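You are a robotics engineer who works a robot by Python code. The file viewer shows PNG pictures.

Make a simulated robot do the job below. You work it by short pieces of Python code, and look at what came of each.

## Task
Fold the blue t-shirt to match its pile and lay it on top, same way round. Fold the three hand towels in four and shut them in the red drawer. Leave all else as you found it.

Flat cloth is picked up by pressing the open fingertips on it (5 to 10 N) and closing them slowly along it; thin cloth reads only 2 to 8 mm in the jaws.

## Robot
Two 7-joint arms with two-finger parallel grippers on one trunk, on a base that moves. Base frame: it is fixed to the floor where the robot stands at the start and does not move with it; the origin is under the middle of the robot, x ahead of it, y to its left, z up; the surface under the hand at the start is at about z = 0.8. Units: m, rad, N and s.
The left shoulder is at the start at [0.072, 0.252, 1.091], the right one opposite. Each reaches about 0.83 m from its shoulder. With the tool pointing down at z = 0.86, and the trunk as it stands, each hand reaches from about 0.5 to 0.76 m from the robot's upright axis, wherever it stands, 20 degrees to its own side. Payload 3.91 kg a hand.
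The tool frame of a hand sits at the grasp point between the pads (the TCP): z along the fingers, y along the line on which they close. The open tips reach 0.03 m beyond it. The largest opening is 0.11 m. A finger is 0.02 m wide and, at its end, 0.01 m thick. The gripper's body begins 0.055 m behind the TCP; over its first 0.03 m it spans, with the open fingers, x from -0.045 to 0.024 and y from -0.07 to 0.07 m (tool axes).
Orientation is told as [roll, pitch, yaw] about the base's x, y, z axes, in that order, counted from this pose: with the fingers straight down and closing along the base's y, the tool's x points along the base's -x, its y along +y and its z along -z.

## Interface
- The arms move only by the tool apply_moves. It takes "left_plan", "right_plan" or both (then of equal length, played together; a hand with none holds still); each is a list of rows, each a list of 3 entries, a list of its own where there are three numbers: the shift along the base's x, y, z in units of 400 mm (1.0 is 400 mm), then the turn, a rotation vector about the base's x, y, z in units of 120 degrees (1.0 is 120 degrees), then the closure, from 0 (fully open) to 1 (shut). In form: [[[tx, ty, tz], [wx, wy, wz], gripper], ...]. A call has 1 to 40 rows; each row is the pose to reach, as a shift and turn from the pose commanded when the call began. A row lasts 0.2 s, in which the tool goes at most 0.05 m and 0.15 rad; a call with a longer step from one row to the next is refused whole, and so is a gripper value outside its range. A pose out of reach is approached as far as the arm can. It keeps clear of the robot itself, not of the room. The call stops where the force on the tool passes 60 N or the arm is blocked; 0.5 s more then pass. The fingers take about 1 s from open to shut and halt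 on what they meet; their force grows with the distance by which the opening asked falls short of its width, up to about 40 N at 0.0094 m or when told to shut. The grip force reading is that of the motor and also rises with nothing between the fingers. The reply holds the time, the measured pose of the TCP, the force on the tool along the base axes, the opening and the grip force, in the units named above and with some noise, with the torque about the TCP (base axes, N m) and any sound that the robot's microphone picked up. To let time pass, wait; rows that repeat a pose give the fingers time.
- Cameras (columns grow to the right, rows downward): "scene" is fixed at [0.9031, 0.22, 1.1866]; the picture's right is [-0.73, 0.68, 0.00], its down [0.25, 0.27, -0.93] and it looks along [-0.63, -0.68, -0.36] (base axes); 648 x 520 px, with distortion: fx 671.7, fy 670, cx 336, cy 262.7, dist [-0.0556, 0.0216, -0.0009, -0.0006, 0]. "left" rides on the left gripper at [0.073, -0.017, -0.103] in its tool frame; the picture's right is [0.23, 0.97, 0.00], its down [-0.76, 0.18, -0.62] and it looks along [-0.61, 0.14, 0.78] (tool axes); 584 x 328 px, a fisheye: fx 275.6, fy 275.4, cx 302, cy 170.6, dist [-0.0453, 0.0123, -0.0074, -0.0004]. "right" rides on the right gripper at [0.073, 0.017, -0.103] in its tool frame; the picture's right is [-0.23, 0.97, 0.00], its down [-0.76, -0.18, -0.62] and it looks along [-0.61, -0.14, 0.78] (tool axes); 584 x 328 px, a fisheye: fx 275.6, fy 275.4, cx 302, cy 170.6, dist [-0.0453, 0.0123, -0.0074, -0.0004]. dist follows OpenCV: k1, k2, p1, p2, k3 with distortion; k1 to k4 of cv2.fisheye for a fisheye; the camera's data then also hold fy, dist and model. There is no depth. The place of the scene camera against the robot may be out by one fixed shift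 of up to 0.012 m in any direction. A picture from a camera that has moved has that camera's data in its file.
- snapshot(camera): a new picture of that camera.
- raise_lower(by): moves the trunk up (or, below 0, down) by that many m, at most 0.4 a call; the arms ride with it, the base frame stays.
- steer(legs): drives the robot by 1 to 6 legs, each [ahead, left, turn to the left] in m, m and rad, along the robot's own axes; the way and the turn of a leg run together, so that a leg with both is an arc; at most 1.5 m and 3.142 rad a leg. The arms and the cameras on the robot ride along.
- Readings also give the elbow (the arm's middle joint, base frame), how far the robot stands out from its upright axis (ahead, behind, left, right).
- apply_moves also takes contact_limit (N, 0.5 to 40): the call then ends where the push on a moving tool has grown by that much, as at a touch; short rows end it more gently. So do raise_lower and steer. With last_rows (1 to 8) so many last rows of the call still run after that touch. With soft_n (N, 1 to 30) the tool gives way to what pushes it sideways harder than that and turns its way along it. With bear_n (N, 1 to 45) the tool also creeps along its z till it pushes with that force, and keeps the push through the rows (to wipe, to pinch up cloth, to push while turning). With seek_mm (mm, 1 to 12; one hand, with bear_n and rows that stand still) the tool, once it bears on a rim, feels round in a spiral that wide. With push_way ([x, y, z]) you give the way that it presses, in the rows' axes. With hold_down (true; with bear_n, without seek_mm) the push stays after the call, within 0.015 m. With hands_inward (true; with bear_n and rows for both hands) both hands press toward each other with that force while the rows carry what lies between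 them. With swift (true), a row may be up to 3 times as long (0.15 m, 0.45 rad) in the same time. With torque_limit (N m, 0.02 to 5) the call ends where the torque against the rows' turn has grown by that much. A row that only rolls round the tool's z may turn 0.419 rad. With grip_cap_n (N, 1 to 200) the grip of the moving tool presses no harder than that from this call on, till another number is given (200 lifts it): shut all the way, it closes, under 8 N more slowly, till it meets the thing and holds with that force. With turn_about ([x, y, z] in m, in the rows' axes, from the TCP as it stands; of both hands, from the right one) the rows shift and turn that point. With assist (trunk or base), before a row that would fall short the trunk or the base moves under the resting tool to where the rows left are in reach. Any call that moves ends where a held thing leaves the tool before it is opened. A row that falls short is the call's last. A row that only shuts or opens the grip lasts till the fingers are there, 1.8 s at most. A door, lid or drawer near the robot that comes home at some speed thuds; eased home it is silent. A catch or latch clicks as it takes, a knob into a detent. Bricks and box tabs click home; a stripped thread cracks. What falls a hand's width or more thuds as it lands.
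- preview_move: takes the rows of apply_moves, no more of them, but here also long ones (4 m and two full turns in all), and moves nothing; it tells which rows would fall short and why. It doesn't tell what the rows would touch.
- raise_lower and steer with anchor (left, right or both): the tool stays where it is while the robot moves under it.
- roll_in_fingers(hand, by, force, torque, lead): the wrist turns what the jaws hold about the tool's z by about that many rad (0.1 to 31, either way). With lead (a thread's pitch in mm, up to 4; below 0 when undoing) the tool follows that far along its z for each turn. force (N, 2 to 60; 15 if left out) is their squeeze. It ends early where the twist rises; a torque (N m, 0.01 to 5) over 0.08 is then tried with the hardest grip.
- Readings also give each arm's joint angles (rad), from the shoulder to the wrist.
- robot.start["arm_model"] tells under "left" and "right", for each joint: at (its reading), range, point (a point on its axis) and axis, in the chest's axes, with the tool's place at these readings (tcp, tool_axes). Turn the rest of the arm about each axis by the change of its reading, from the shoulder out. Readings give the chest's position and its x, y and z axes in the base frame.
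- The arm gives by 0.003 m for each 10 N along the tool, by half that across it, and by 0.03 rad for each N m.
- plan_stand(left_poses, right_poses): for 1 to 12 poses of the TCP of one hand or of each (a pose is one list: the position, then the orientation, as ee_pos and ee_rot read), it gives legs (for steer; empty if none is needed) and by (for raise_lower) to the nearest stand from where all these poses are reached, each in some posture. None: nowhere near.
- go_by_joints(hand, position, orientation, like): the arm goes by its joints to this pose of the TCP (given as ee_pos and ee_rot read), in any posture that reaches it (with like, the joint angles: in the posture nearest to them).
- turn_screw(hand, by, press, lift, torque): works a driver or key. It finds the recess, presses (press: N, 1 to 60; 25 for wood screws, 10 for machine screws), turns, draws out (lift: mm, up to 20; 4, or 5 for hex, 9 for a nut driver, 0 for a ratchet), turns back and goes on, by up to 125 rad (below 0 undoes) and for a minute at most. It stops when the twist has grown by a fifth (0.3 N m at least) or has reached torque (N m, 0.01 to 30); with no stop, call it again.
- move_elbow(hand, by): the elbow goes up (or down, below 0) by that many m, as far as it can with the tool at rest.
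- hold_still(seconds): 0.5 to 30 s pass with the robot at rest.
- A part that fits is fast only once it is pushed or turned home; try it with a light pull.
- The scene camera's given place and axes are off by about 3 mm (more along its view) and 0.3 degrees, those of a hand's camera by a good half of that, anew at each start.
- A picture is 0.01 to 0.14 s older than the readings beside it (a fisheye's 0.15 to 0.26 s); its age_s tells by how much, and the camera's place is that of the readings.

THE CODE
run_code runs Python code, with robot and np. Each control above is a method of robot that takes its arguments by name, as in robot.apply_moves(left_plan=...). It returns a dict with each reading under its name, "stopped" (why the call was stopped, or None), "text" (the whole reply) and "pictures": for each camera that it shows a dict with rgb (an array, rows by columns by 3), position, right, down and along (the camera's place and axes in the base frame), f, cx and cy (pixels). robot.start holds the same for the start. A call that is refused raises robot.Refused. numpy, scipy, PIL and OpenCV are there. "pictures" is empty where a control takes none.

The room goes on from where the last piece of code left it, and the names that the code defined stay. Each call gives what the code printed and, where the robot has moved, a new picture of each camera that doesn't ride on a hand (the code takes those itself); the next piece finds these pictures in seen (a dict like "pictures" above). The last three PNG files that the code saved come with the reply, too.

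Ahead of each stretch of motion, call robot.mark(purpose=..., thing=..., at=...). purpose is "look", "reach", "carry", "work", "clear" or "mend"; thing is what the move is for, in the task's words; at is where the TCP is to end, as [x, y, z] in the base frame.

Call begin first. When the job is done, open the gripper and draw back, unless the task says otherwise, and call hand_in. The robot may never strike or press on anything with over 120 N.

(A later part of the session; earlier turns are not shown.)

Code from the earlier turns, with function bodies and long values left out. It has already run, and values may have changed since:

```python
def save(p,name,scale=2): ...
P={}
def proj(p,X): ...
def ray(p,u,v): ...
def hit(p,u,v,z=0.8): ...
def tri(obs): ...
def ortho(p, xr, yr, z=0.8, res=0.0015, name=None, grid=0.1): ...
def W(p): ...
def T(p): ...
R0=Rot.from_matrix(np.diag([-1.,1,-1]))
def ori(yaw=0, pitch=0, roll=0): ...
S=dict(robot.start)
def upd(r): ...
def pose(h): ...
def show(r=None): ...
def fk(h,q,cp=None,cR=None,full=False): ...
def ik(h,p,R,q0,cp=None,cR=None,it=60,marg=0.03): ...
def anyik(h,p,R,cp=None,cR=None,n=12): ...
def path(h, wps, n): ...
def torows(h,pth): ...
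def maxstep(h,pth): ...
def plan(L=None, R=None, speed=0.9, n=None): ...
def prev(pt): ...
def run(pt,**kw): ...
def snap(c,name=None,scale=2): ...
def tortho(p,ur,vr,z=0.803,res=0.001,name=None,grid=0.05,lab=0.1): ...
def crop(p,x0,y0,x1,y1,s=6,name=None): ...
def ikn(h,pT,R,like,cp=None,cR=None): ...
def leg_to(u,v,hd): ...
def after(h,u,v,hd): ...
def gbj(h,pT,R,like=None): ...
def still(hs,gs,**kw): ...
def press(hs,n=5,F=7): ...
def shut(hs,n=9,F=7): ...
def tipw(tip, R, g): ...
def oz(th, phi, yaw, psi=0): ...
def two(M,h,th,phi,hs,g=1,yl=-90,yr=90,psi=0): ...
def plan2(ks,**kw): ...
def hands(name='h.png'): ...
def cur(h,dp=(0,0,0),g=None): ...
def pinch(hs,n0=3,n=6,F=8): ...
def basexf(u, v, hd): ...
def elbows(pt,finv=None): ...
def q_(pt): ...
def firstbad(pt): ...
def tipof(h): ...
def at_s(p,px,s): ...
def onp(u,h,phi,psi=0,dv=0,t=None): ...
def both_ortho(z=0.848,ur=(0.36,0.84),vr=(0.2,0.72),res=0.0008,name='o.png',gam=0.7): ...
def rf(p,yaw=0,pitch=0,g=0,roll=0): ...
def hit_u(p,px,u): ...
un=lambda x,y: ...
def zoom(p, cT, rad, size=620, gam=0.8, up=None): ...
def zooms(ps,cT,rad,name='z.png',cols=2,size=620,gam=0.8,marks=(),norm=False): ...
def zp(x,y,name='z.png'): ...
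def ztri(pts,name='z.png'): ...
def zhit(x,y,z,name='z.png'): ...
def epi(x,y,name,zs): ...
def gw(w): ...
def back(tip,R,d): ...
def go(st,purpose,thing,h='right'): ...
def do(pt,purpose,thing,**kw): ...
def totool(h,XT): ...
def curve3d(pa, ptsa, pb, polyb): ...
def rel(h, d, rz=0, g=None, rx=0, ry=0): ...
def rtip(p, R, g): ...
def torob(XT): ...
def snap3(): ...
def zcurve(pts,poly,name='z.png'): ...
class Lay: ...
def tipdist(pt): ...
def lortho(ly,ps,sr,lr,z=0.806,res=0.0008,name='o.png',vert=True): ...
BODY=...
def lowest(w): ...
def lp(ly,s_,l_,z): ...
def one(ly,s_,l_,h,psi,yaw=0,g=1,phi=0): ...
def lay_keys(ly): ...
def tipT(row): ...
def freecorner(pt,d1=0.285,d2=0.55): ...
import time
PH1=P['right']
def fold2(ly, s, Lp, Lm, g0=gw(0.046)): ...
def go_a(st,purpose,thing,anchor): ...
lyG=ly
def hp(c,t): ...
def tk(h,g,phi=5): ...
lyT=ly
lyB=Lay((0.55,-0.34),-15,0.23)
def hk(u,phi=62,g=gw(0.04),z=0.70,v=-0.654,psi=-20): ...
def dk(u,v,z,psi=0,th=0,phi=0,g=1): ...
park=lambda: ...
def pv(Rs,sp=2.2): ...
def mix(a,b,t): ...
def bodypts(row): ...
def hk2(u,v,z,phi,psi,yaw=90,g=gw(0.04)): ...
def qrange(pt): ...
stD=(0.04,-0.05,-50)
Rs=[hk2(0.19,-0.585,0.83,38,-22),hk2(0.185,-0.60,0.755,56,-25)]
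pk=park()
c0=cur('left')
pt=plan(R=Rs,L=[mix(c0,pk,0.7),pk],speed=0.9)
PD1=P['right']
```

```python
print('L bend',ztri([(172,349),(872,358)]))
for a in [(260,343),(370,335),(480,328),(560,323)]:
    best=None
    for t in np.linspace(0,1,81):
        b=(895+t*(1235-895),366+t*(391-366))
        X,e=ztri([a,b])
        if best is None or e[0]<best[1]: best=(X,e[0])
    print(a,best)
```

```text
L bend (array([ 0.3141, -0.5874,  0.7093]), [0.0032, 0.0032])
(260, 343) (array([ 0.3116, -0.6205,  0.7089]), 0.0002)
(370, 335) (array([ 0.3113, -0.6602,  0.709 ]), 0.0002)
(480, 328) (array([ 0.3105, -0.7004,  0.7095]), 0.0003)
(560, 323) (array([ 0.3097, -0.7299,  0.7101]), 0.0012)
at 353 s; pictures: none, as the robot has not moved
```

```python
BAR=np.array([0.311,-0.660,0.709])
RH=oz(0,65,90,-25)
zt=np.array([0.821,-0.423,-0.383])
g=gw(0.036)
k1=tipw(BAR-0.035*zt,RH,g); k2=tipw(BAR+0.014*zt,RH,g)
print(T((RH*R0).apply([0,0,1.0])))
pt=plan(R=[k1,k2],n=[4,3])
print(firstbad(pt))
do(pt,'reach','red drawer: its handle')
time.sleep(0.4)
snap('right','r.png',2)
print(totool('right',BAR))
```

```text
[ 0.8213938  -0.42261826 -0.38302222]
ok
   right joints allow a turn about the tool's z of : [5.411, -3.84]
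left T [ 0.6086 -0.0818  1.0296] rpy [ -0.2 -10.2 -49.7] F [-0.5  0.9 -0.2] w 0.0304 gf 0.0 q [ 2.69  1.5  -1.76  2.17  1.72 -1.74  0.68]
right T [ 0.2976 -0.6532  0.7159] rpy [-67.   10.4  66.9] F [ 0.3  0.  -0.7] w 0.0359 gf 0.0 q [ 1.42  0.76 -1.54  1.56 -0.47 -0.48 -0.04]
base T [ 0.033 -0.051] hd -49.8 chest [ 0.073 -0.092  1.102] t 355.1
[-0.0002731   0.00056784  0.01651352]
at 355 s; pictures: scene, r.png
```

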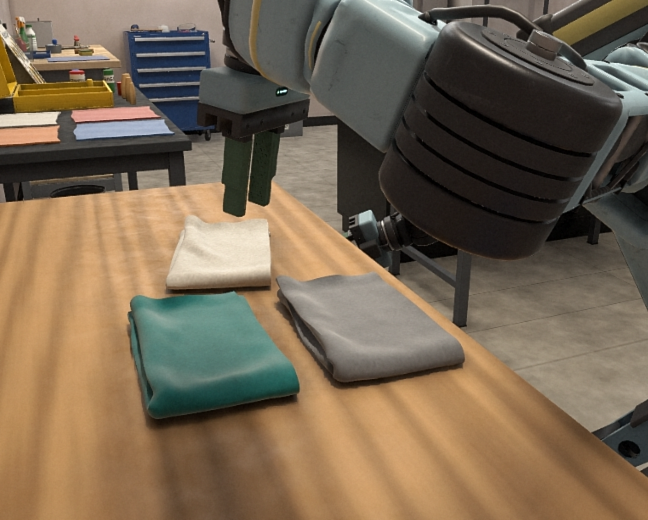

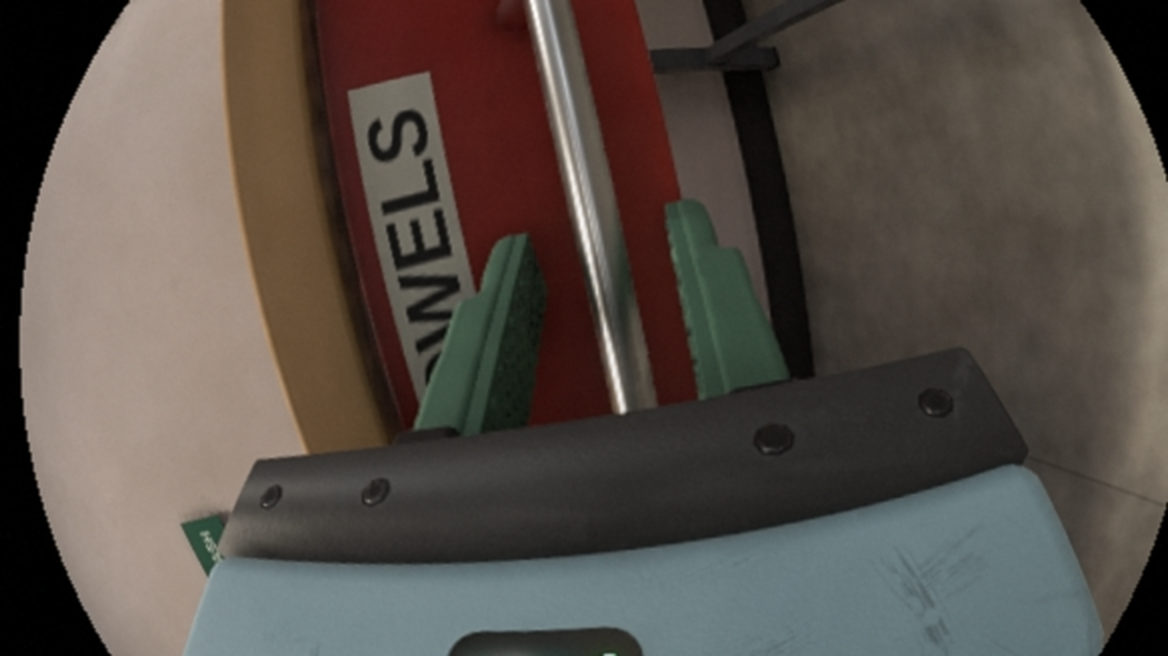

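```python
robot.mark(purpose='reach',thing='red drawer: grip its handle',at=list(S['right_ee_pos']))
still(('right',),{'right':[gw(0.018),1,1]})
print('w',S['right_grip_width'],S['right_force'])
if 0.006<S['right_grip_width']<0.02:
    c=cur('right')
    def pullto(d): return (np.asarray(c[0])+[-d,0,0],c[1],1)
    print(np.round(c[0],3))
    pt=plan(R=[pullto(0.008),pullto(0.03),pullto(0.18),pullto(0.20)],n=[1,1,5,2])
    print(firstbad(pt), [np.round(T(r[0]),3) for r in pt['right']][::2])
```

```text
left_mean force : [-0.13, 0.99, -0.21]
   right_mean force : [0.16, -0.21, -0.69]
   right joints allow a turn about the tool's z of : [5.411, -3.84]
left T [ 0.6088 -0.0817  1.0294] rpy [ -0.2 -10.2 -49.7] F [-0.5  0.9 -0.2] w 0.0304 gf 0.0 q [ 2.69  1.5  -1.76  2.17  1.72 -1.74  0.68]
right T [ 0.2976 -0.6533  0.715 ] rpy [-67.   10.5  66.9] F [ 0.3 -0.1 -0.7] w 0.0117 gf 40.1 q [ 1.42  0.76 -1.54  1.56 -0.47 -0.48 -0.04]
base T [ 0.033 -0.051] hd -49.8 chest [ 0.073 -0.092  1.102] t 356.3
w 0.0117 [0.2, -0.2, -0.7]
[ 0.298 -0.653  0.715]
ok [array([ 0.29 , -0.653,  0.715]), array([ 0.239, -0.653,  0.715]), array([ 0.169, -0.653,  0.715]), array([ 0.118, -0.653,  0.715]), array([ 0.098, -0.653,  0.715])]
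at 356 s; pictures: scene
```

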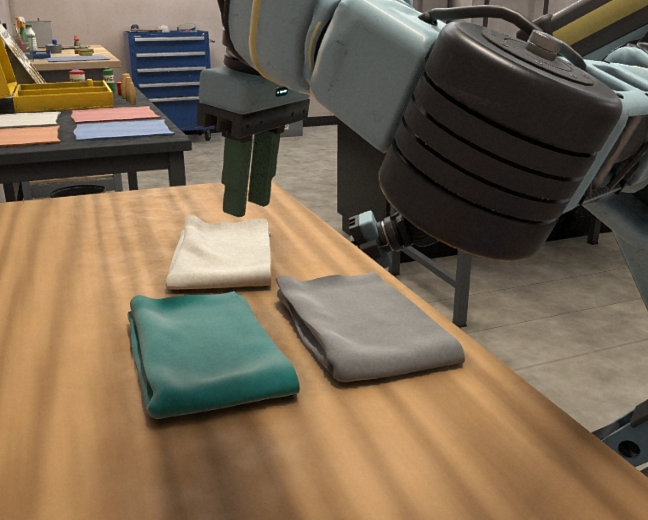

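```python
do(pt,'work','red drawer: pull it open',soft_n=10)
print(S['text'][:600])
snap3(); hands()
```

```text
right joints allow a turn about the tool's z of : [5.934, -3.665]
left T [ 0.6089 -0.0822  1.0293] rpy [ -0.2 -10.2 -49.7] F [-0.6  1.  -0.3] w 0.0304 gf 0.0 q [ 2.69  1.5  -1.76  2.17  1.72 -1.74  0.68]
right T [ 0.0988 -0.6534  0.7141] rpy [-67.2  10.7  67.1] F [ 2.9 -2.  -0.9] w 0.0117 gf 40.0 q [ 0.96  1.23 -1.22  1.85 -1.1  -0.36  0.46]
base T [ 0.033 -0.051] hd -49.8 chest [ 0.073 -0.092  1.102] t 358.5
clock: 0.0
left_ee_pos: [0.4331, -0.0398, 0.9363]
left_ee_rot: [0.0, -0.007, 0.004]
left_force: [0.0, 0.0, 0.0]
left_moment: [0.0, 0.0, 0.0]
left_grip_width: 0.1099
left_finger_force: 0.1
left_joint angles: [2.1, 0.131, -1.463, 1.717, 1.578, -1.677, 1.59]
left_elbow: [0.4061, 0.266, 1.093]
right_ee_pos: [0.3008, -0.4398, 1.0308]
right_ee_rot: [0.002, -0.009, -0.006]
right_force: [0.0, 0.0, 0.0]
right_moment: [0.0, 0.0, 0.0]
right_grip_width: 0.1099
right_finger_force: 0.0
right_joint angles: [-0.941, 1.438, 1.962, 2.283, 1.89, -1.934, 0.641]
right_elbow: [0.055, -0.5859, 1.1]
trunk travel left
at 359 s; pictures: scene, h.png
```

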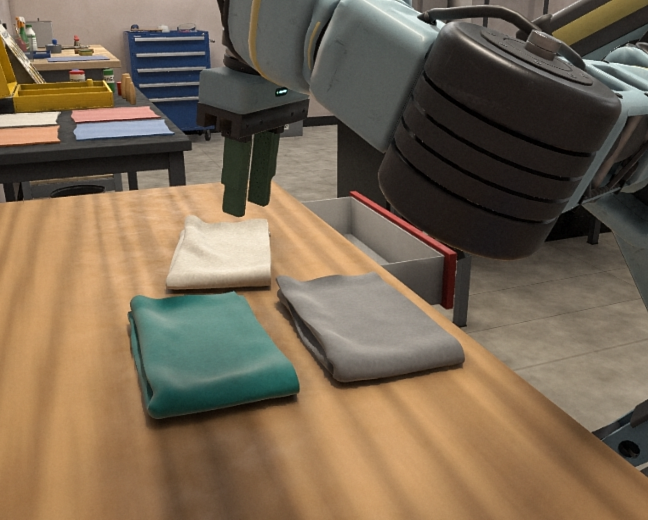

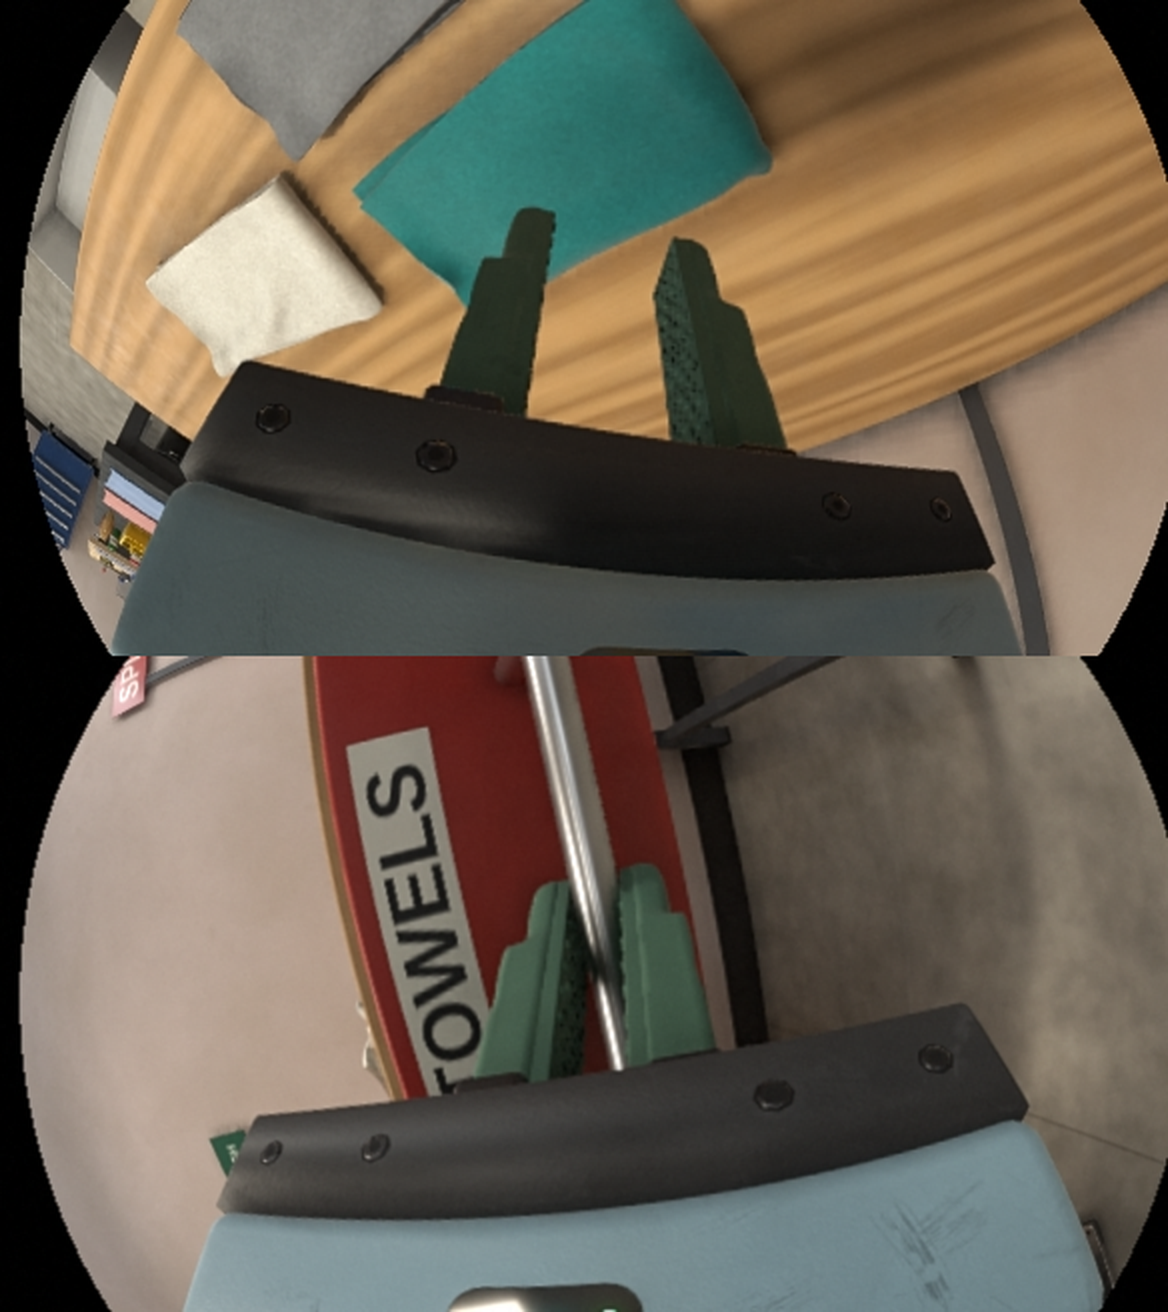

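```python
p=P['scene']
crop(p,290,175,470,320,7,'c1.png')
zooms([P['left'],p],(0.22,-0.66,0.72),0.28,'z.png',cols=2,size=650,gam=0.7)
```

```text
at 359 s; pictures: c1.png, z.png
```

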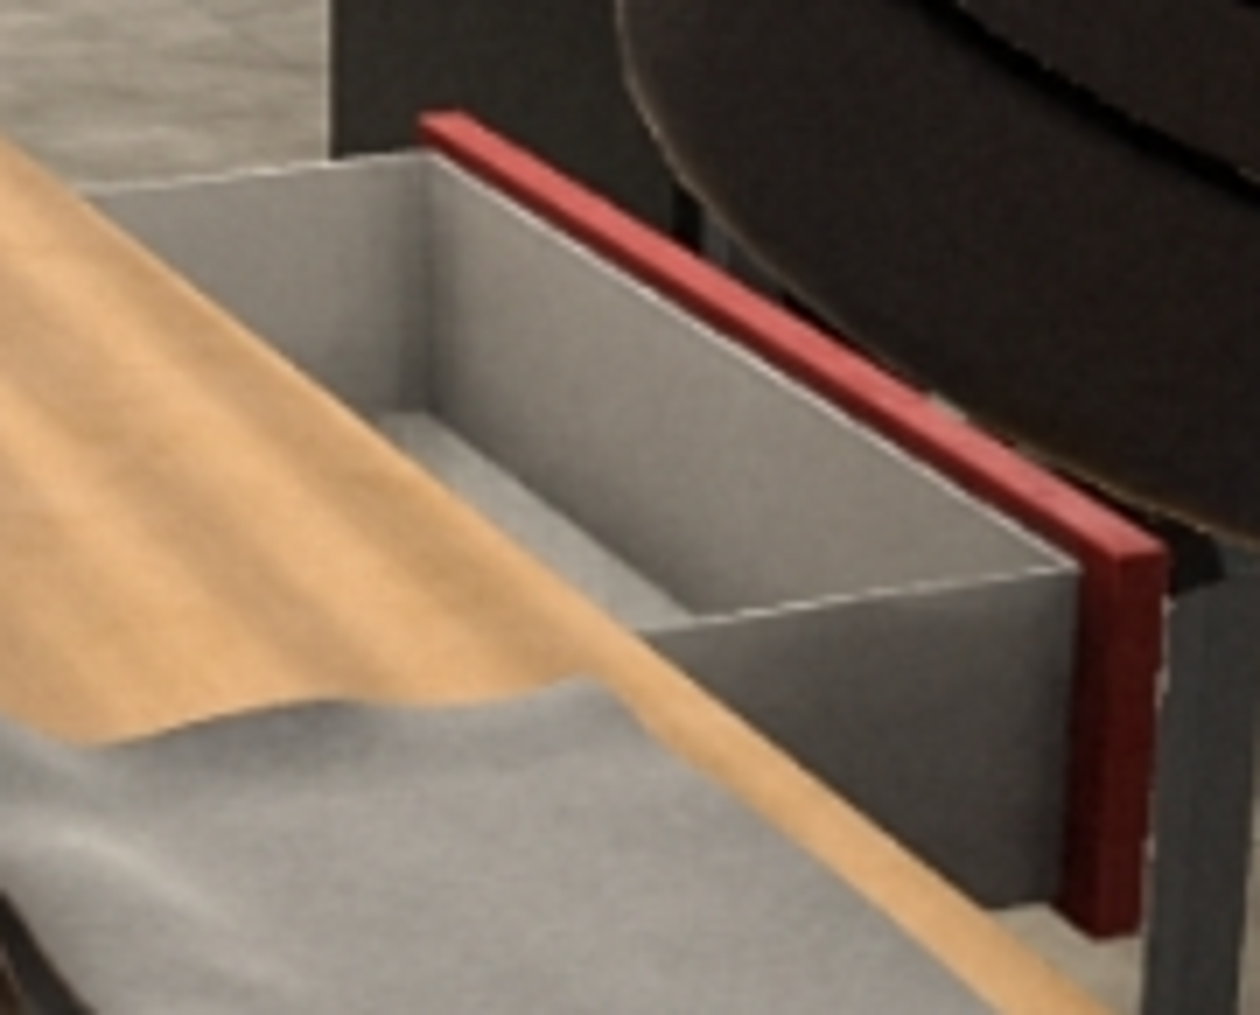

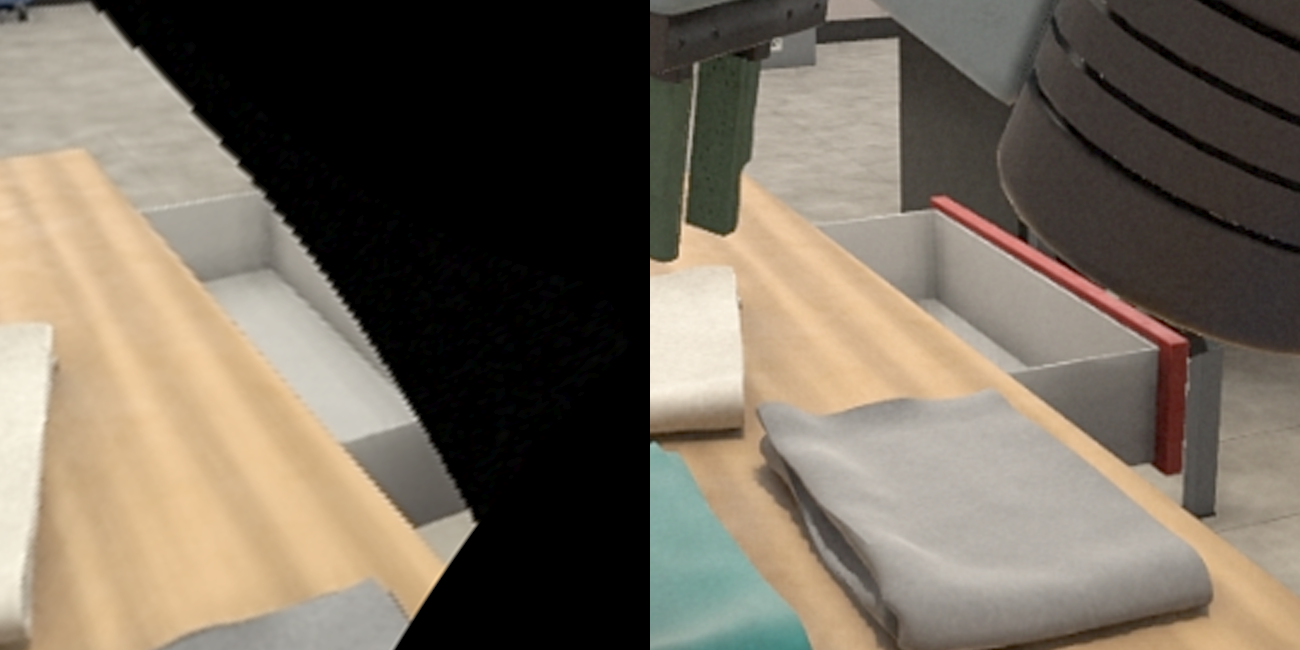

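```python
print('floor FR',ztri([(270,266),(932,297)]))
print('rim FL',ztri([(414,421),(1156,350)]))
def sp_(x,y): return (290+x/7-0.5,175+y/7-0.5)
for nm,q in [('rim FR',(430,151)),('floor FR',(425,412)),('rim FL',(1076,571)),('bot FL',(1055,903)),('front top L inner',(1115,555)),('front top R inner',(420,118)),('front bot L inner',(1095,938))]:
    print(nm,[np.round(hit_u(p,sp_(*q),u),3) for u in (0.16,0.165,0.17)])
```

```text
floor FR (array([ 0.171 , -0.8799,  0.6706]), [0.0045, 0.0045])
rim FL (array([ 0.2349, -0.4146,  0.7801]), [0.041, 0.041])
rim FR [array([ 0.16 , -0.886,  0.759]), array([ 0.165, -0.874,  0.763]), array([ 0.17 , -0.863,  0.766])]
floor FR [array([ 0.16 , -0.888,  0.665]), array([ 0.165, -0.877,  0.669]), array([ 0.17 , -0.865,  0.674])]
rim FL [array([ 0.16 , -0.458,  0.757]), array([ 0.165, -0.45 ,  0.76 ]), array([ 0.17 , -0.441,  0.764])]
bot FL [array([ 0.16 , -0.458,  0.662]), array([ 0.165, -0.45 ,  0.666]), array([ 0.17 , -0.441,  0.671])]
front top L inner [array([ 0.16 , -0.439,  0.768]), array([ 0.165, -0.431,  0.771]), array([ 0.17 , -0.423,  0.775])]
front top R inner [array([ 0.16 , -0.895,  0.768]), array([ 0.165, -0.883,  0.772]), array([ 0.17 , -0.871,  0.775])]
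front bot L inner [array([ 0.16 , -0.437,  0.661]), array([ 0.165, -0.429,  0.665]), array([ 0.17 , -0.421,  0.669])]
at 359 s; pictures: none, as the robot has not moved
```

```python
c=cur('right')
def pullto(d): return (np.asarray(c[0])+[-d,0,0],c[1],1)
pt=plan(R=[pullto(0.17)],n=[10])
print(firstbad(pt))
do(pt,'work','red drawer: pull it open',contact_limit=9)
print(S['stopped'],tipof('right'))
snap3()
crop(P['scene'],290,165,560,330,5,'c1.png')
```

```text
ok
   right joints allow a turn about the tool's z of : [1.571, -4.189]
left T [ 0.6088 -0.0823  1.0292] rpy [ -0.2 -10.2 -49.7] F [-0.5  0.8 -0.3] w 0.0304 gf 0.0 q [ 2.69  1.5  -1.76  2.17  1.72 -1.74  0.68]
right T [-0.0705 -0.6531  0.7139] rpy [-67.2  10.6  67.3] F [ 3.4 -2.4 -0.9] w 0.0117 gf 40.3 q [ 0.71  1.55 -1.27  1.79 -1.86 -0.65  1.29]
base T [ 0.033 -0.051] hd -49.8 chest [ 0.073 -0.093  1.102] t 365.7
None [-0.04584974 -0.66577984  0.70247668]
at 366 s; pictures: scene, c1.png
```

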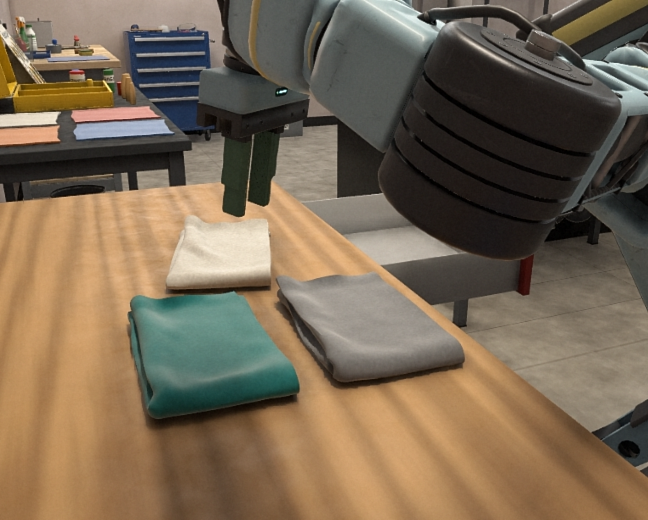

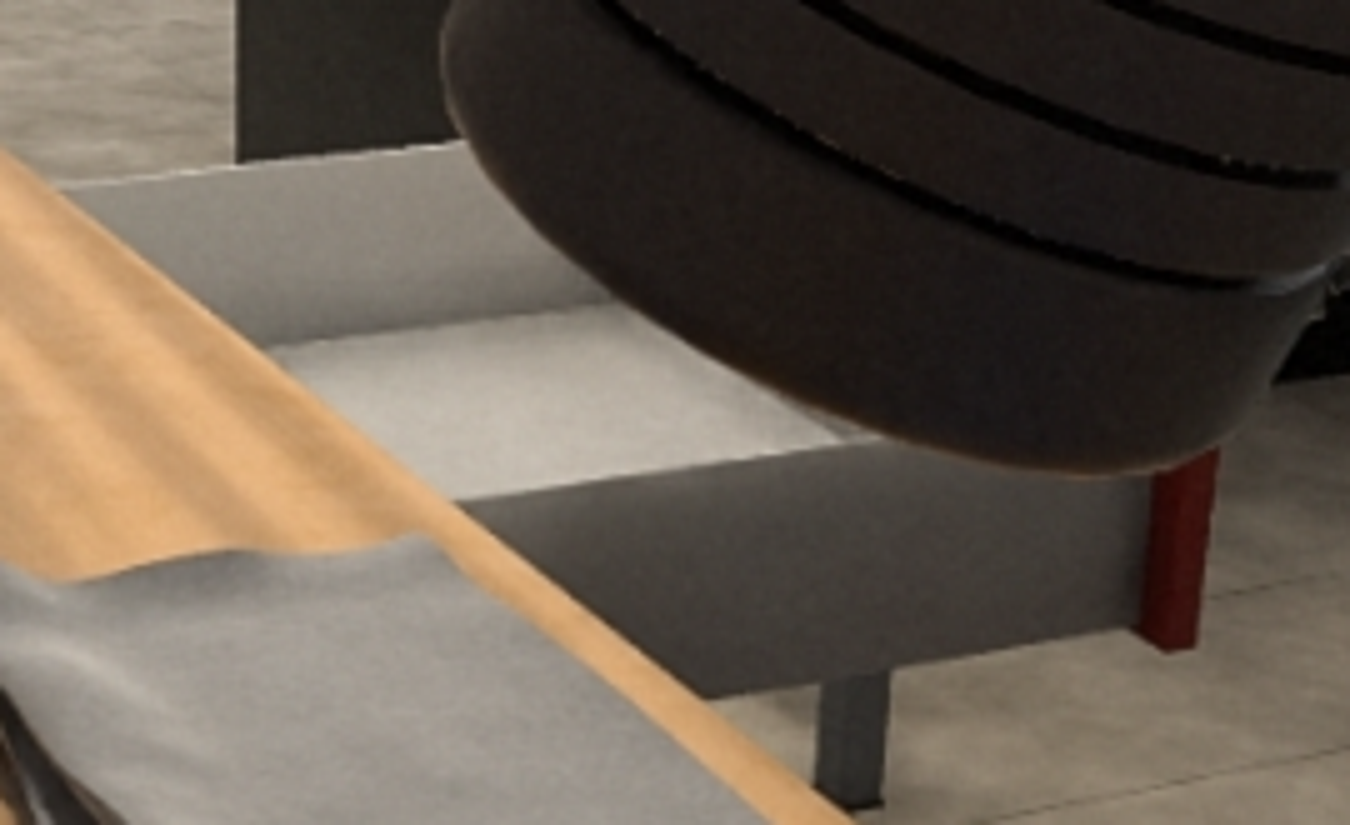

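```python
ZD=0.667
def dY(u,v,h,psi=0,phi=0,g=1): return tipw([u,v,ZD+h],oz(90,phi,0,psi),g)   # closed end toward -u
def pvs(Rs,sp=2.0):
    pt=plan(R=Rs,speed=sp); fb=firstbad(pt); return 'ok' if fb=='ok' else fb
g=gw(0.036)
c=cur('right'); tip0=tipof('right')
out=[tipw(tip0-0.045*zt,RH,g),tipw([-0.05,-0.67,0.84],oz(0,35,70,-18),gw(0.045)),tipw([0.13,-0.64,0.95],oz(-50,8,45,0),gw(0.056)),rtip([0.55,-0.14,0.95],oz(0,5,5,-5),gw(0.056))]
print('out',pvs(out,1.0))
carry=lambda: rtip([0.55,-0.22,1.10],oz(0,22,0,0),1)
for nm,l_,s_,e,sts in [('beige',lyB,0.047,0.01,[(0.04,-0.08,-20),(0.04,-0.10,-22),(0.05,-0.12,-20)]),('grey',lyG,0.03,0.007,[(0.02,-0.05,0),(0.0,-0.05,-5),(0.0,-0.08,5)]),('teal',lyT,0.025,0.012,[(0.06,-0.05,5),(0.08,-0.08,5),(0.08,-0.05,0)])]:
    for st in sts:
        f,finv=basexf(*st)
        ks=out[1:]+[f(k) for k in [one(l_,s_,e-0.02,0.06,-12),one(l_,s_,e-0.02,0.003,-12),one(l_,s_,e-0.07,0.13,-8),one(l_,s_,e-0.17,0.24,-8,phi=8),one(l_,s_,e-0.22,0.30,-10,phi=16)]]
        print(nm,st,pvs(ks))
for st in [(0.04,-0.12,-50),(0.05,-0.11,-52),(0.06,-0.10,-55)]:
    f,finv=basexf(*st)
    for v in (-0.565,-0.775):
        ks=out[1:3]+[carry()]+[f(k) for k in [dY(0.26,v,0.37,8),dY(0.275,v,0.26,3),dY(0.2,v,0.17,0),dY(0.12,v,0.07,-5),dY(0.075,v,0.02,-10)]]
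        print('lay',st,v,pvs(ks))
```

```text
out ['right rows 15-19/19 joint 2, 7 at its end (1 is at the tcp [ 0.15 -0.63  0.98] wrist [ 0.14 -0.6   1.17] short 0.021']
beige (0.04, -0.08, -20) ['right rows 18-38/38 joint 2, 7 at its end (1 is at the tcp [ 0.16 -0.62  0.98] wrist [ 0.14 -0.6   1.17] short 0.025']
beige (0.04, -0.1, -22) ['right rows 17-38/38 joint 2, 7 at its end (1 is at the tcp [ 0.14 -0.63  0.98] wrist [ 0.12 -0.61  1.17] short 0.008']
beige (0.05, -0.12, -20) ['right rows 17-36/36 joint 2, 7 at its end (1 is at the tcp [ 0.16 -0.62  0.98] wrist [ 0.15 -0.6   1.17] short 0.027']
grey (0.02, -0.05, 0) ['right rows 17-39/39 joint 2, 7 at its end (1 is at the tcp [ 0.14 -0.63  0.98] wrist [ 0.13 -0.61  1.17] short 0.009']
grey (0.0, -0.05, -5) ['right rows 17-40/40 joint 2, 7 at its end (1 is at the tcp [ 0.14 -0.63  0.98] wrist [ 0.12 -0.61  1.17] short 0.005']
grey (0.0, -0.08, 5) ['right rows 17-39/39 joint 2, 7 at its end (1 is at the tcp [ 0.14 -0.63  0.98] wrist [ 0.12 -0.61  1.17] short 0.004']
teal (0.06, -0.05, 5) ['right rows 18-38/38 joint 2, 7 at its end (1 is at the tcp [ 0.16 -0.62  0.98] wrist [ 0.14 -0.6   1.17] short 0.025']
teal (0.08, -0.08, 5) ['right rows 17-38/38 joint 2, 7 at its end (1 is at the tcp [ 0.14 -0.63  0.98] wrist [ 0.12 -0.61  1.17] short 0.007']
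teal (0.08, -0.05, 0) ['right rows 18-39/39 joint 2, 7 at its end (1 is at the tcp [ 0.16 -0.62  0.98] wrist [ 0.14 -0.6   1.17] short 0.024']
lay (0.04, -0.12, -50) -0.565 ['right rows 12-35/40 joint 2, 7 at its end (1 is at the tcp [ 0.14 -0.63  1.  ] wrist [ 0.12 -0.61  1.18] short 0.011']
lay (0.04, -0.12, -50) -0.775 ['right rows 12-35/40 joint 2, 7 at its end (1 is at the tcp [ 0.14 -0.63  1.  ] wrist [ 0.12 -0.61  1.18] short 0.012']
lay (0.05, -0.11, -52) -0.565 ['right rows 12-35/40 joint 2, 7 at its end (1 is at the tcp [ 0.14 -0.63  1.  ] wrist [ 0.12 -0.61  1.19] short 0.012']
lay (0.05, -0.11, -52) -0.775 ['right rows 12-35/40 joint 2, 7 at its end (1 is at the tcp [ 0.14 -0.63  1.  ] wrist [ 0.12 -0.61  1.19] short 0.012']
lay (0.06, -0.1, -55) -0.565 ['right rows 12-35/40 joint 2, 7 at its end (1 is at the tcp [ 0.14 -0.63  1.  ] wrist [ 0.12 -0.61  1.18] short 0.008']
lay (0.06, -0.1, -55) -0.775 ['right rows 12-36/40 joint 2, 7 at its end (1 is at the tcp [ 0.14 -0.63  1.  ] wrist [ 0.12 -0.61  1.18] short 0.008']
at 366 s; pictures: scene
```

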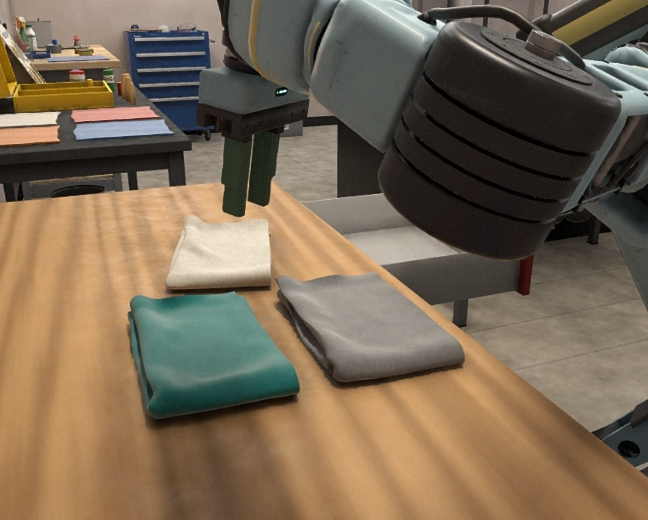

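```python
gP=gw(0.056)
ready=rtip([0.55,-0.14,0.95],oz(0,5,5,-5),gP)
cands={
 'a':[tipw(tip0-0.045*zt,RH,g),hk2(-0.07,-0.64,0.82,60,-27),hk2(0.19,-0.585,0.86,40,-22),ready],
 'b':[tipw(tip0-0.045*zt,RH,g),hk2(-0.07,-0.64,0.82,62,-30),hk2(0.10,-0.61,0.84,55,-28),hk2(0.24,-0.56,0.90,30,-18),ready],
 'c':[tipw(tip0-0.045*zt,RH,g),hk2(-0.06,-0.64,0.82,55,-35),hk2(0.12,-0.60,0.86,40,-30),ready],
 'd':[tipw(tip0-0.045*zt,RH,g),hk2(-0.06,-0.63,0.82,65,-25),hk2(0.17,-0.58,0.84,58,-25),hk2(0.26,-0.54,0.91,25,-15),ready]}
for k,ks in cands.items():
    pt=plan(R=ks,speed=1.0)
    print(k,len(pt['right']),firstbad(pt))
    q=elbows(pt)['right'][2]; print(np.round(q[::4],2)[:9], np.round(q[-1],2))
```

```text
a 33 ['right rows 27-33/33 joint 2 at its end (1 is at the sh tcp [ 0.27 -0.56  0.96] wrist [ 0.26 -0.49  1.13] short 0.004']
[[ 0.66  1.63 -1.32  1.83 -1.87 -0.76  1.31]
 [ 0.74  1.99 -1.24  2.24 -1.56 -0.55  1.1 ]
 [-0.04  2.02 -0.08  2.45 -0.14 -0.6   0.  ]
 [-0.28  2.49  0.36  2.36  0.36 -0.71  0.14]
 [-0.38  2.54  0.66  2.27  0.84 -0.91  0.21]
 [-0.55  2.54  0.99  2.12  1.16 -1.19  0.31]
 [-0.95  2.54  1.54  1.95  1.22 -1.63  0.45]
 [-0.83  2.54  1.46  1.81  1.47 -1.59  0.77]
 [-0.79  2.54  1.46  1.7   1.66 -1.58  1.07]] [-0.79  2.54  1.46  1.7   1.66 -1.58  1.07]
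b 32 ok
[[ 0.65  1.64 -1.33  1.84 -1.87 -0.77  1.31]
 [ 0.75  1.94 -1.24  2.28 -1.39 -0.6   0.92]
 [ 0.65  1.36 -0.53  2.44  0.35 -0.8  -0.89]
 [ 1.39  0.71 -0.77  2.24  0.81 -1.72 -1.22]
 [ 1.47  0.52 -0.76  2.15  0.72 -1.97 -0.8 ]
 [ 1.73  0.53 -1.01  2.01  0.92 -1.98 -0.2 ]
 [ 1.89  0.5  -1.14  1.86  1.11 -1.98  0.29]
 [ 1.96  0.47 -1.17  1.72  1.26 -1.98  0.71]] [ 1.96  0.46 -1.15  1.65  1.34 -1.98  1.01]
c 28 ['right rows 8-8/28 joint 4 at its end (1 is at the sh tcp [ 0.08 -0.59  0.87] wrist [-0.03 -0.49  0.99] short 0.032']
[[ 0.65  1.64 -1.33  1.84 -1.87 -0.77  1.31]
 [ 0.72  1.96 -1.14  2.4  -0.9  -0.58  0.43]
 [-0.32  1.98  0.38  2.48  0.3  -0.89 -0.4 ]
 [-0.47  2.31  0.74  2.41  0.71 -1.16  0.07]
 [-0.51  2.51  0.95  2.2   1.13 -1.27  0.35]
 [-0.95  2.54  1.57  1.96  1.22 -1.72  0.48]
 [-0.81  2.54  1.46  1.79  1.51 -1.62  0.84]] [-0.79  2.54  1.46  1.7   1.66 -1.58  1.07]
d 35 ok
[[ 0.65  1.64 -1.32  1.84 -1.87 -0.77  1.31]
 [ 0.74  1.92 -1.25  2.24 -1.59 -0.61  1.11]
 [ 0.74  1.4  -0.77  2.42 -0.02 -0.64 -0.55]
 [ 1.37  0.88 -0.91  2.34  0.71 -1.42 -1.1 ]
 [ 1.61  0.63 -0.94  2.15  0.94 -1.81 -0.97]
 [ 1.66  0.52 -0.93  2.07  0.92 -1.98 -0.53]
 [ 1.83  0.51 -1.08  1.96  1.07 -1.98 -0.02]
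 [ 1.93  0.49 -1.15  1.83  1.2  -1.98  0.42]
 [ 1.97  0.47 -1.17  1.7   1.31 -1.98  0.82]] [ 1.96  0.46 -1.15  1.65  1.34 -1.98  1.01]
at 366 s; pictures: scene
```

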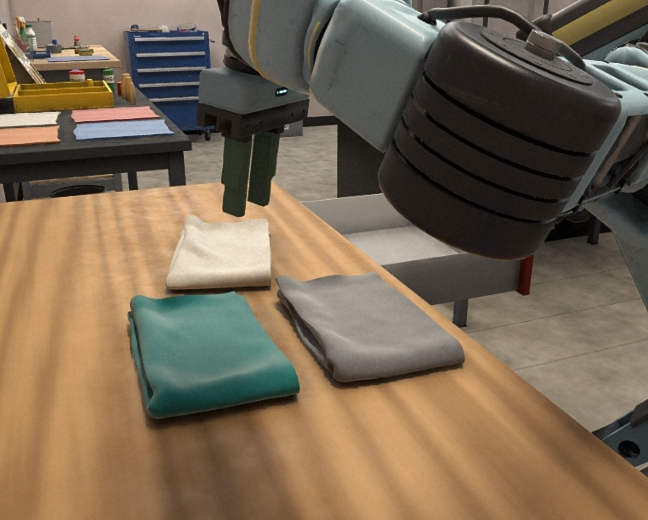

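```python
def handpts(row,w=None):
    p,R,g=row
    w=0.11*(1-g) if w is None else w
    F=[[x,sy*(w/2+t),z] for x in(-.01,.01) for sy in(-1,1) for t in (0,0.011) for z in (0.03,0.0,-0.03)]
    Bd=[[x,y,z] for x in np.linspace(-.045,.024,4) for y in np.linspace(-.072,.072,7) for z in (-0.055,-0.085)]
    Q=np.r_[np.array(F),np.array(Bd),BODY]
    return np.array([T(x) for x in (np.asarray(p)+(R*R0).apply(Q))])
def boxd(q,lo,hi): return np.linalg.norm(np.maximum(np.maximum(np.array(lo)-q,q-np.array(hi)),0),axis=1).min()
PULL=0.368
def obst(pull):
    return {'front':([0.345-pull,-0.90,0.66],[0.363-pull,-0.433,0.772]),'bar':([0.305-pull,-0.754,0.703],[0.317-pull,-0.581,0.715]),
            'wallL':([0.36-pull,-0.456,0.66],[0.4,-0.452,0.762]),'wallR':([0.36-pull,-0.885,0.66],[0.4,-0.881,0.762]),'table':([0.335,-0.967,0.772],[1.1,0.73,0.803])}
def clear(pt,pull=None,h='right',skip=0):
    ob=obst(PULL if pull is None else pull); out={}
    for i,row in enumerate(pt[h]):
        if i<skip: continue
        q=handpts(row)
        for k,(lo,hi) in ob.items():
            d=boxd(q,lo,hi)
            if k not in out or d<out[k][0]: out[k]=(round(float(d),3),i)
    return out
ks=[tipw(tip0-0.045*zt,RH,g),hk2(-0.065,-0.64,0.835,65,-25,g=g),hk2(0.17,-0.59,0.86,58,-25),hk2(0.27,-0.55,0.92,25,-15),ready]
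pt=plan(R=ks,speed=0.95)
print(len(pt['right']),firstbad(pt),clear(pt,skip=1))
q=elbows(pt)['right'][2]; print(np.round(q[::4],2)[:9], np.round(q[-1],2))
```

```text
36 ok {'front': (0.042, 1), 'bar': (0.026, 1), 'wallL': (0.089, 9), 'wallR': (0.235, 1), 'table': (0.127, 13)}
[[ 0.65  1.64 -1.32  1.84 -1.87 -0.77  1.31]
 [ 0.73  1.98 -1.25  2.2  -1.72 -0.65  1.28]
 [ 0.49  1.57 -0.53  2.42 -0.13 -0.52 -0.33]
 [ 1.22  0.9  -0.77  2.35  0.66 -1.35 -1.16]
 [ 1.57  0.59 -0.86  2.11  0.91 -1.83 -1.13]
 [ 1.62  0.5  -0.87  2.04  0.88 -1.98 -0.69]
 [ 1.8   0.5  -1.03  1.94  1.02 -1.98 -0.17]
 [ 1.91  0.49 -1.13  1.83  1.16 -1.98  0.29]
 [ 1.96  0.47 -1.16  1.72  1.28 -1.98  0.71]] [ 1.96  0.46 -1.15  1.65  1.34 -1.98  1.01]
at 366 s; pictures: scene
```

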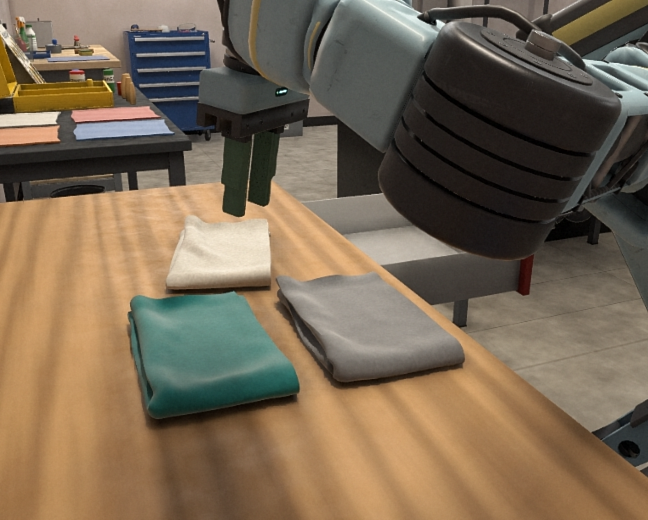

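```python
robot.mark(purpose='clear',thing='red drawer: let go of its handle',at=list(S['right_ee_pos']))
still(('right',),{'right':[g,g]})
pt=plan(R=ks,speed=0.95)
do(pt,'reach','beige hand towel: from the drawer toward it')
time.sleep(0.4)
snap3(); hands(); PDin=P['right']
tortho(P['right'],(-0.08,0.40),(-0.95,-0.38),z=ZD,res=0.0007,name='o.png')
```

```text
left_mean force : [-0.26, 0.95, -0.19]
   right_mean force : [0.28, -0.35, -1.02]
   right joints allow a turn about the tool's z of : [1.571, -4.189]
left T [ 0.6087 -0.0817  1.0293] rpy [ -0.2 -10.2 -49.7] F [-0.6  0.7 -0.2] w 0.0304 gf 0.1 q [ 2.69  1.5  -1.76  2.17  1.72 -1.74  0.68]
right T [-0.0704 -0.6532  0.7138] rpy [-67.2  10.7  67.4] F [ 0.4 -0.1 -1. ] w 0.0357 gf 0.1 q [ 0.71  1.55 -1.28  1.79 -1.86 -0.65  1.29]
base T [ 0.033 -0.051] hd -49.8 chest [ 0.073 -0.092  1.102] t 366.9
   right joints allow a turn about the tool's z of : [1.92, -4.014]
left T [ 0.6086 -0.0818  1.0294] rpy [ -0.2 -10.2 -49.7] F [-0.6  1.  -0.1] w 0.0304 gf 0.1 q [ 2.69  1.5  -1.76  2.17  1.72 -1.74  0.68]
right T [ 0.2795 -0.5578  0.981 ] rpy [ -5.1  -4.2 -45.2] F [ 0.2 -0.2 -0.7] w 0.0568 gf 0.1 q [ 2.16  0.52 -1.42  1.65  1.53 -1.78  1.04]
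base T [ 0.033 -0.051] hd -49.8 chest [ 0.073 -0.092  1.102] t 375.2
at 375 s; pictures: scene, h.png, o.png
```

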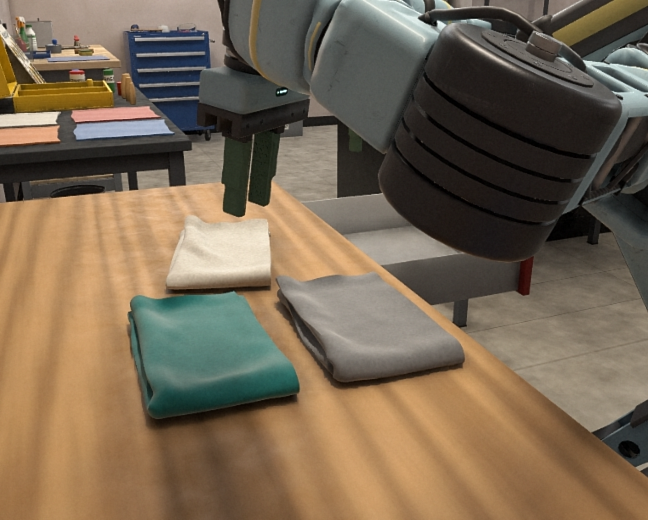

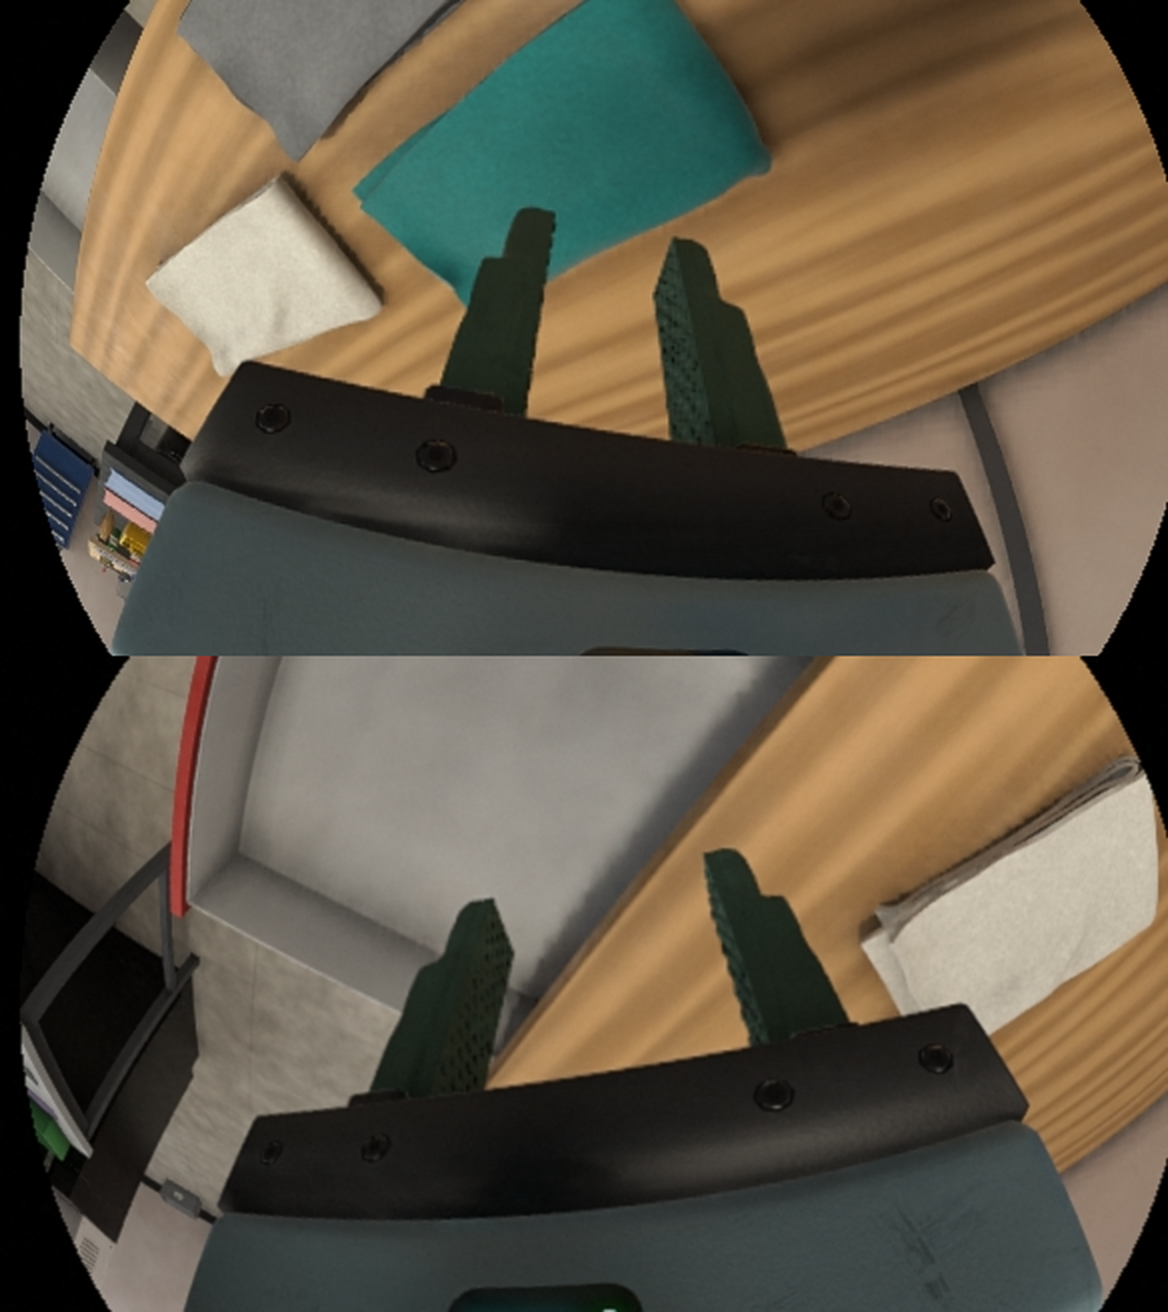

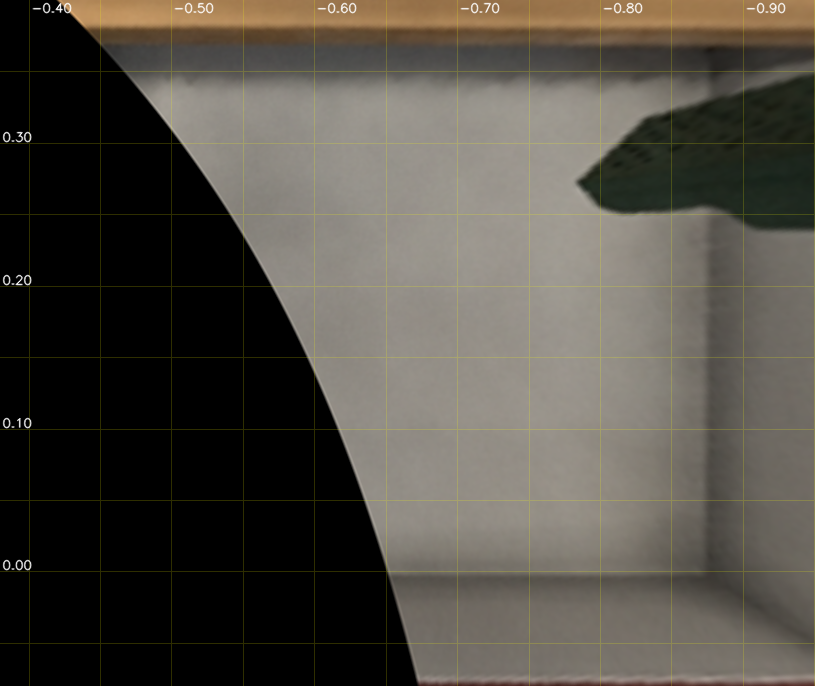

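```python
for nm,l_,s_,e,sts in [('beige',lyB,0.047,0.01,[(0.04,-0.08,-20),(0.04,-0.10,-22),(0.05,-0.12,-20),(0.05,-0.12,-26)]),('grey',lyG,0.03,0.007,[(0.02,-0.05,0),(0.0,-0.05,-5),(0.0,-0.08,5),(0.02,-0.10,3)]),('teal',lyT,0.025,0.012,[(0.06,-0.05,5),(0.08,-0.08,5),(0.08,-0.05,0)])]:
    for st in sts:
        f,finv=basexf(*st)
        ks=[f(k) for k in [one(l_,s_,e-0.02,0.06,-12),one(l_,s_,e-0.02,0.003,-12),one(l_,s_,e-0.07,0.13,-8),one(l_,s_,e-0.17,0.24,-8,phi=8),one(l_,s_,e-0.22,0.30,-10,phi=16)]]
        print(nm,st,pvs(ks))
for st in [(0.04,-0.12,-50),(0.05,-0.11,-52),(0.06,-0.10,-55)]:
    f,finv=basexf(*st)
    for v in (-0.56,-0.77):
        ks=[carry()]+[f(k) for k in [dY(0.26,v,0.34,5),dY(0.275,v,0.26,3),dY(0.2,v,0.17,0),dY(0.12,v,0.07,-5),dY(0.075,v,0.02,-10)]]
        print('lay',st,v,pvs(ks))
```

```text
beige (0.04, -0.08, -20) ok
beige (0.04, -0.1, -22) ok
beige (0.05, -0.12, -20) ok
beige (0.05, -0.12, -26) ok
grey (0.02, -0.05, 0) ok
grey (0.0, -0.05, -5) ok
grey (0.0, -0.08, 5) ok
grey (0.02, -0.1, 3) ok
teal (0.06, -0.05, 5) ok
teal (0.08, -0.08, 5) ok
teal (0.08, -0.05, 0) ok
lay (0.04, -0.12, -50) -0.56 ok
lay (0.04, -0.12, -50) -0.77 ok
lay (0.05, -0.11, -52) -0.56 ok
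lay (0.05, -0.11, -52) -0.77 ok
lay (0.06, -0.1, -55) -0.56 ok
lay (0.06, -0.1, -55) -0.77 ok
at 375 s; pictures: scene
```

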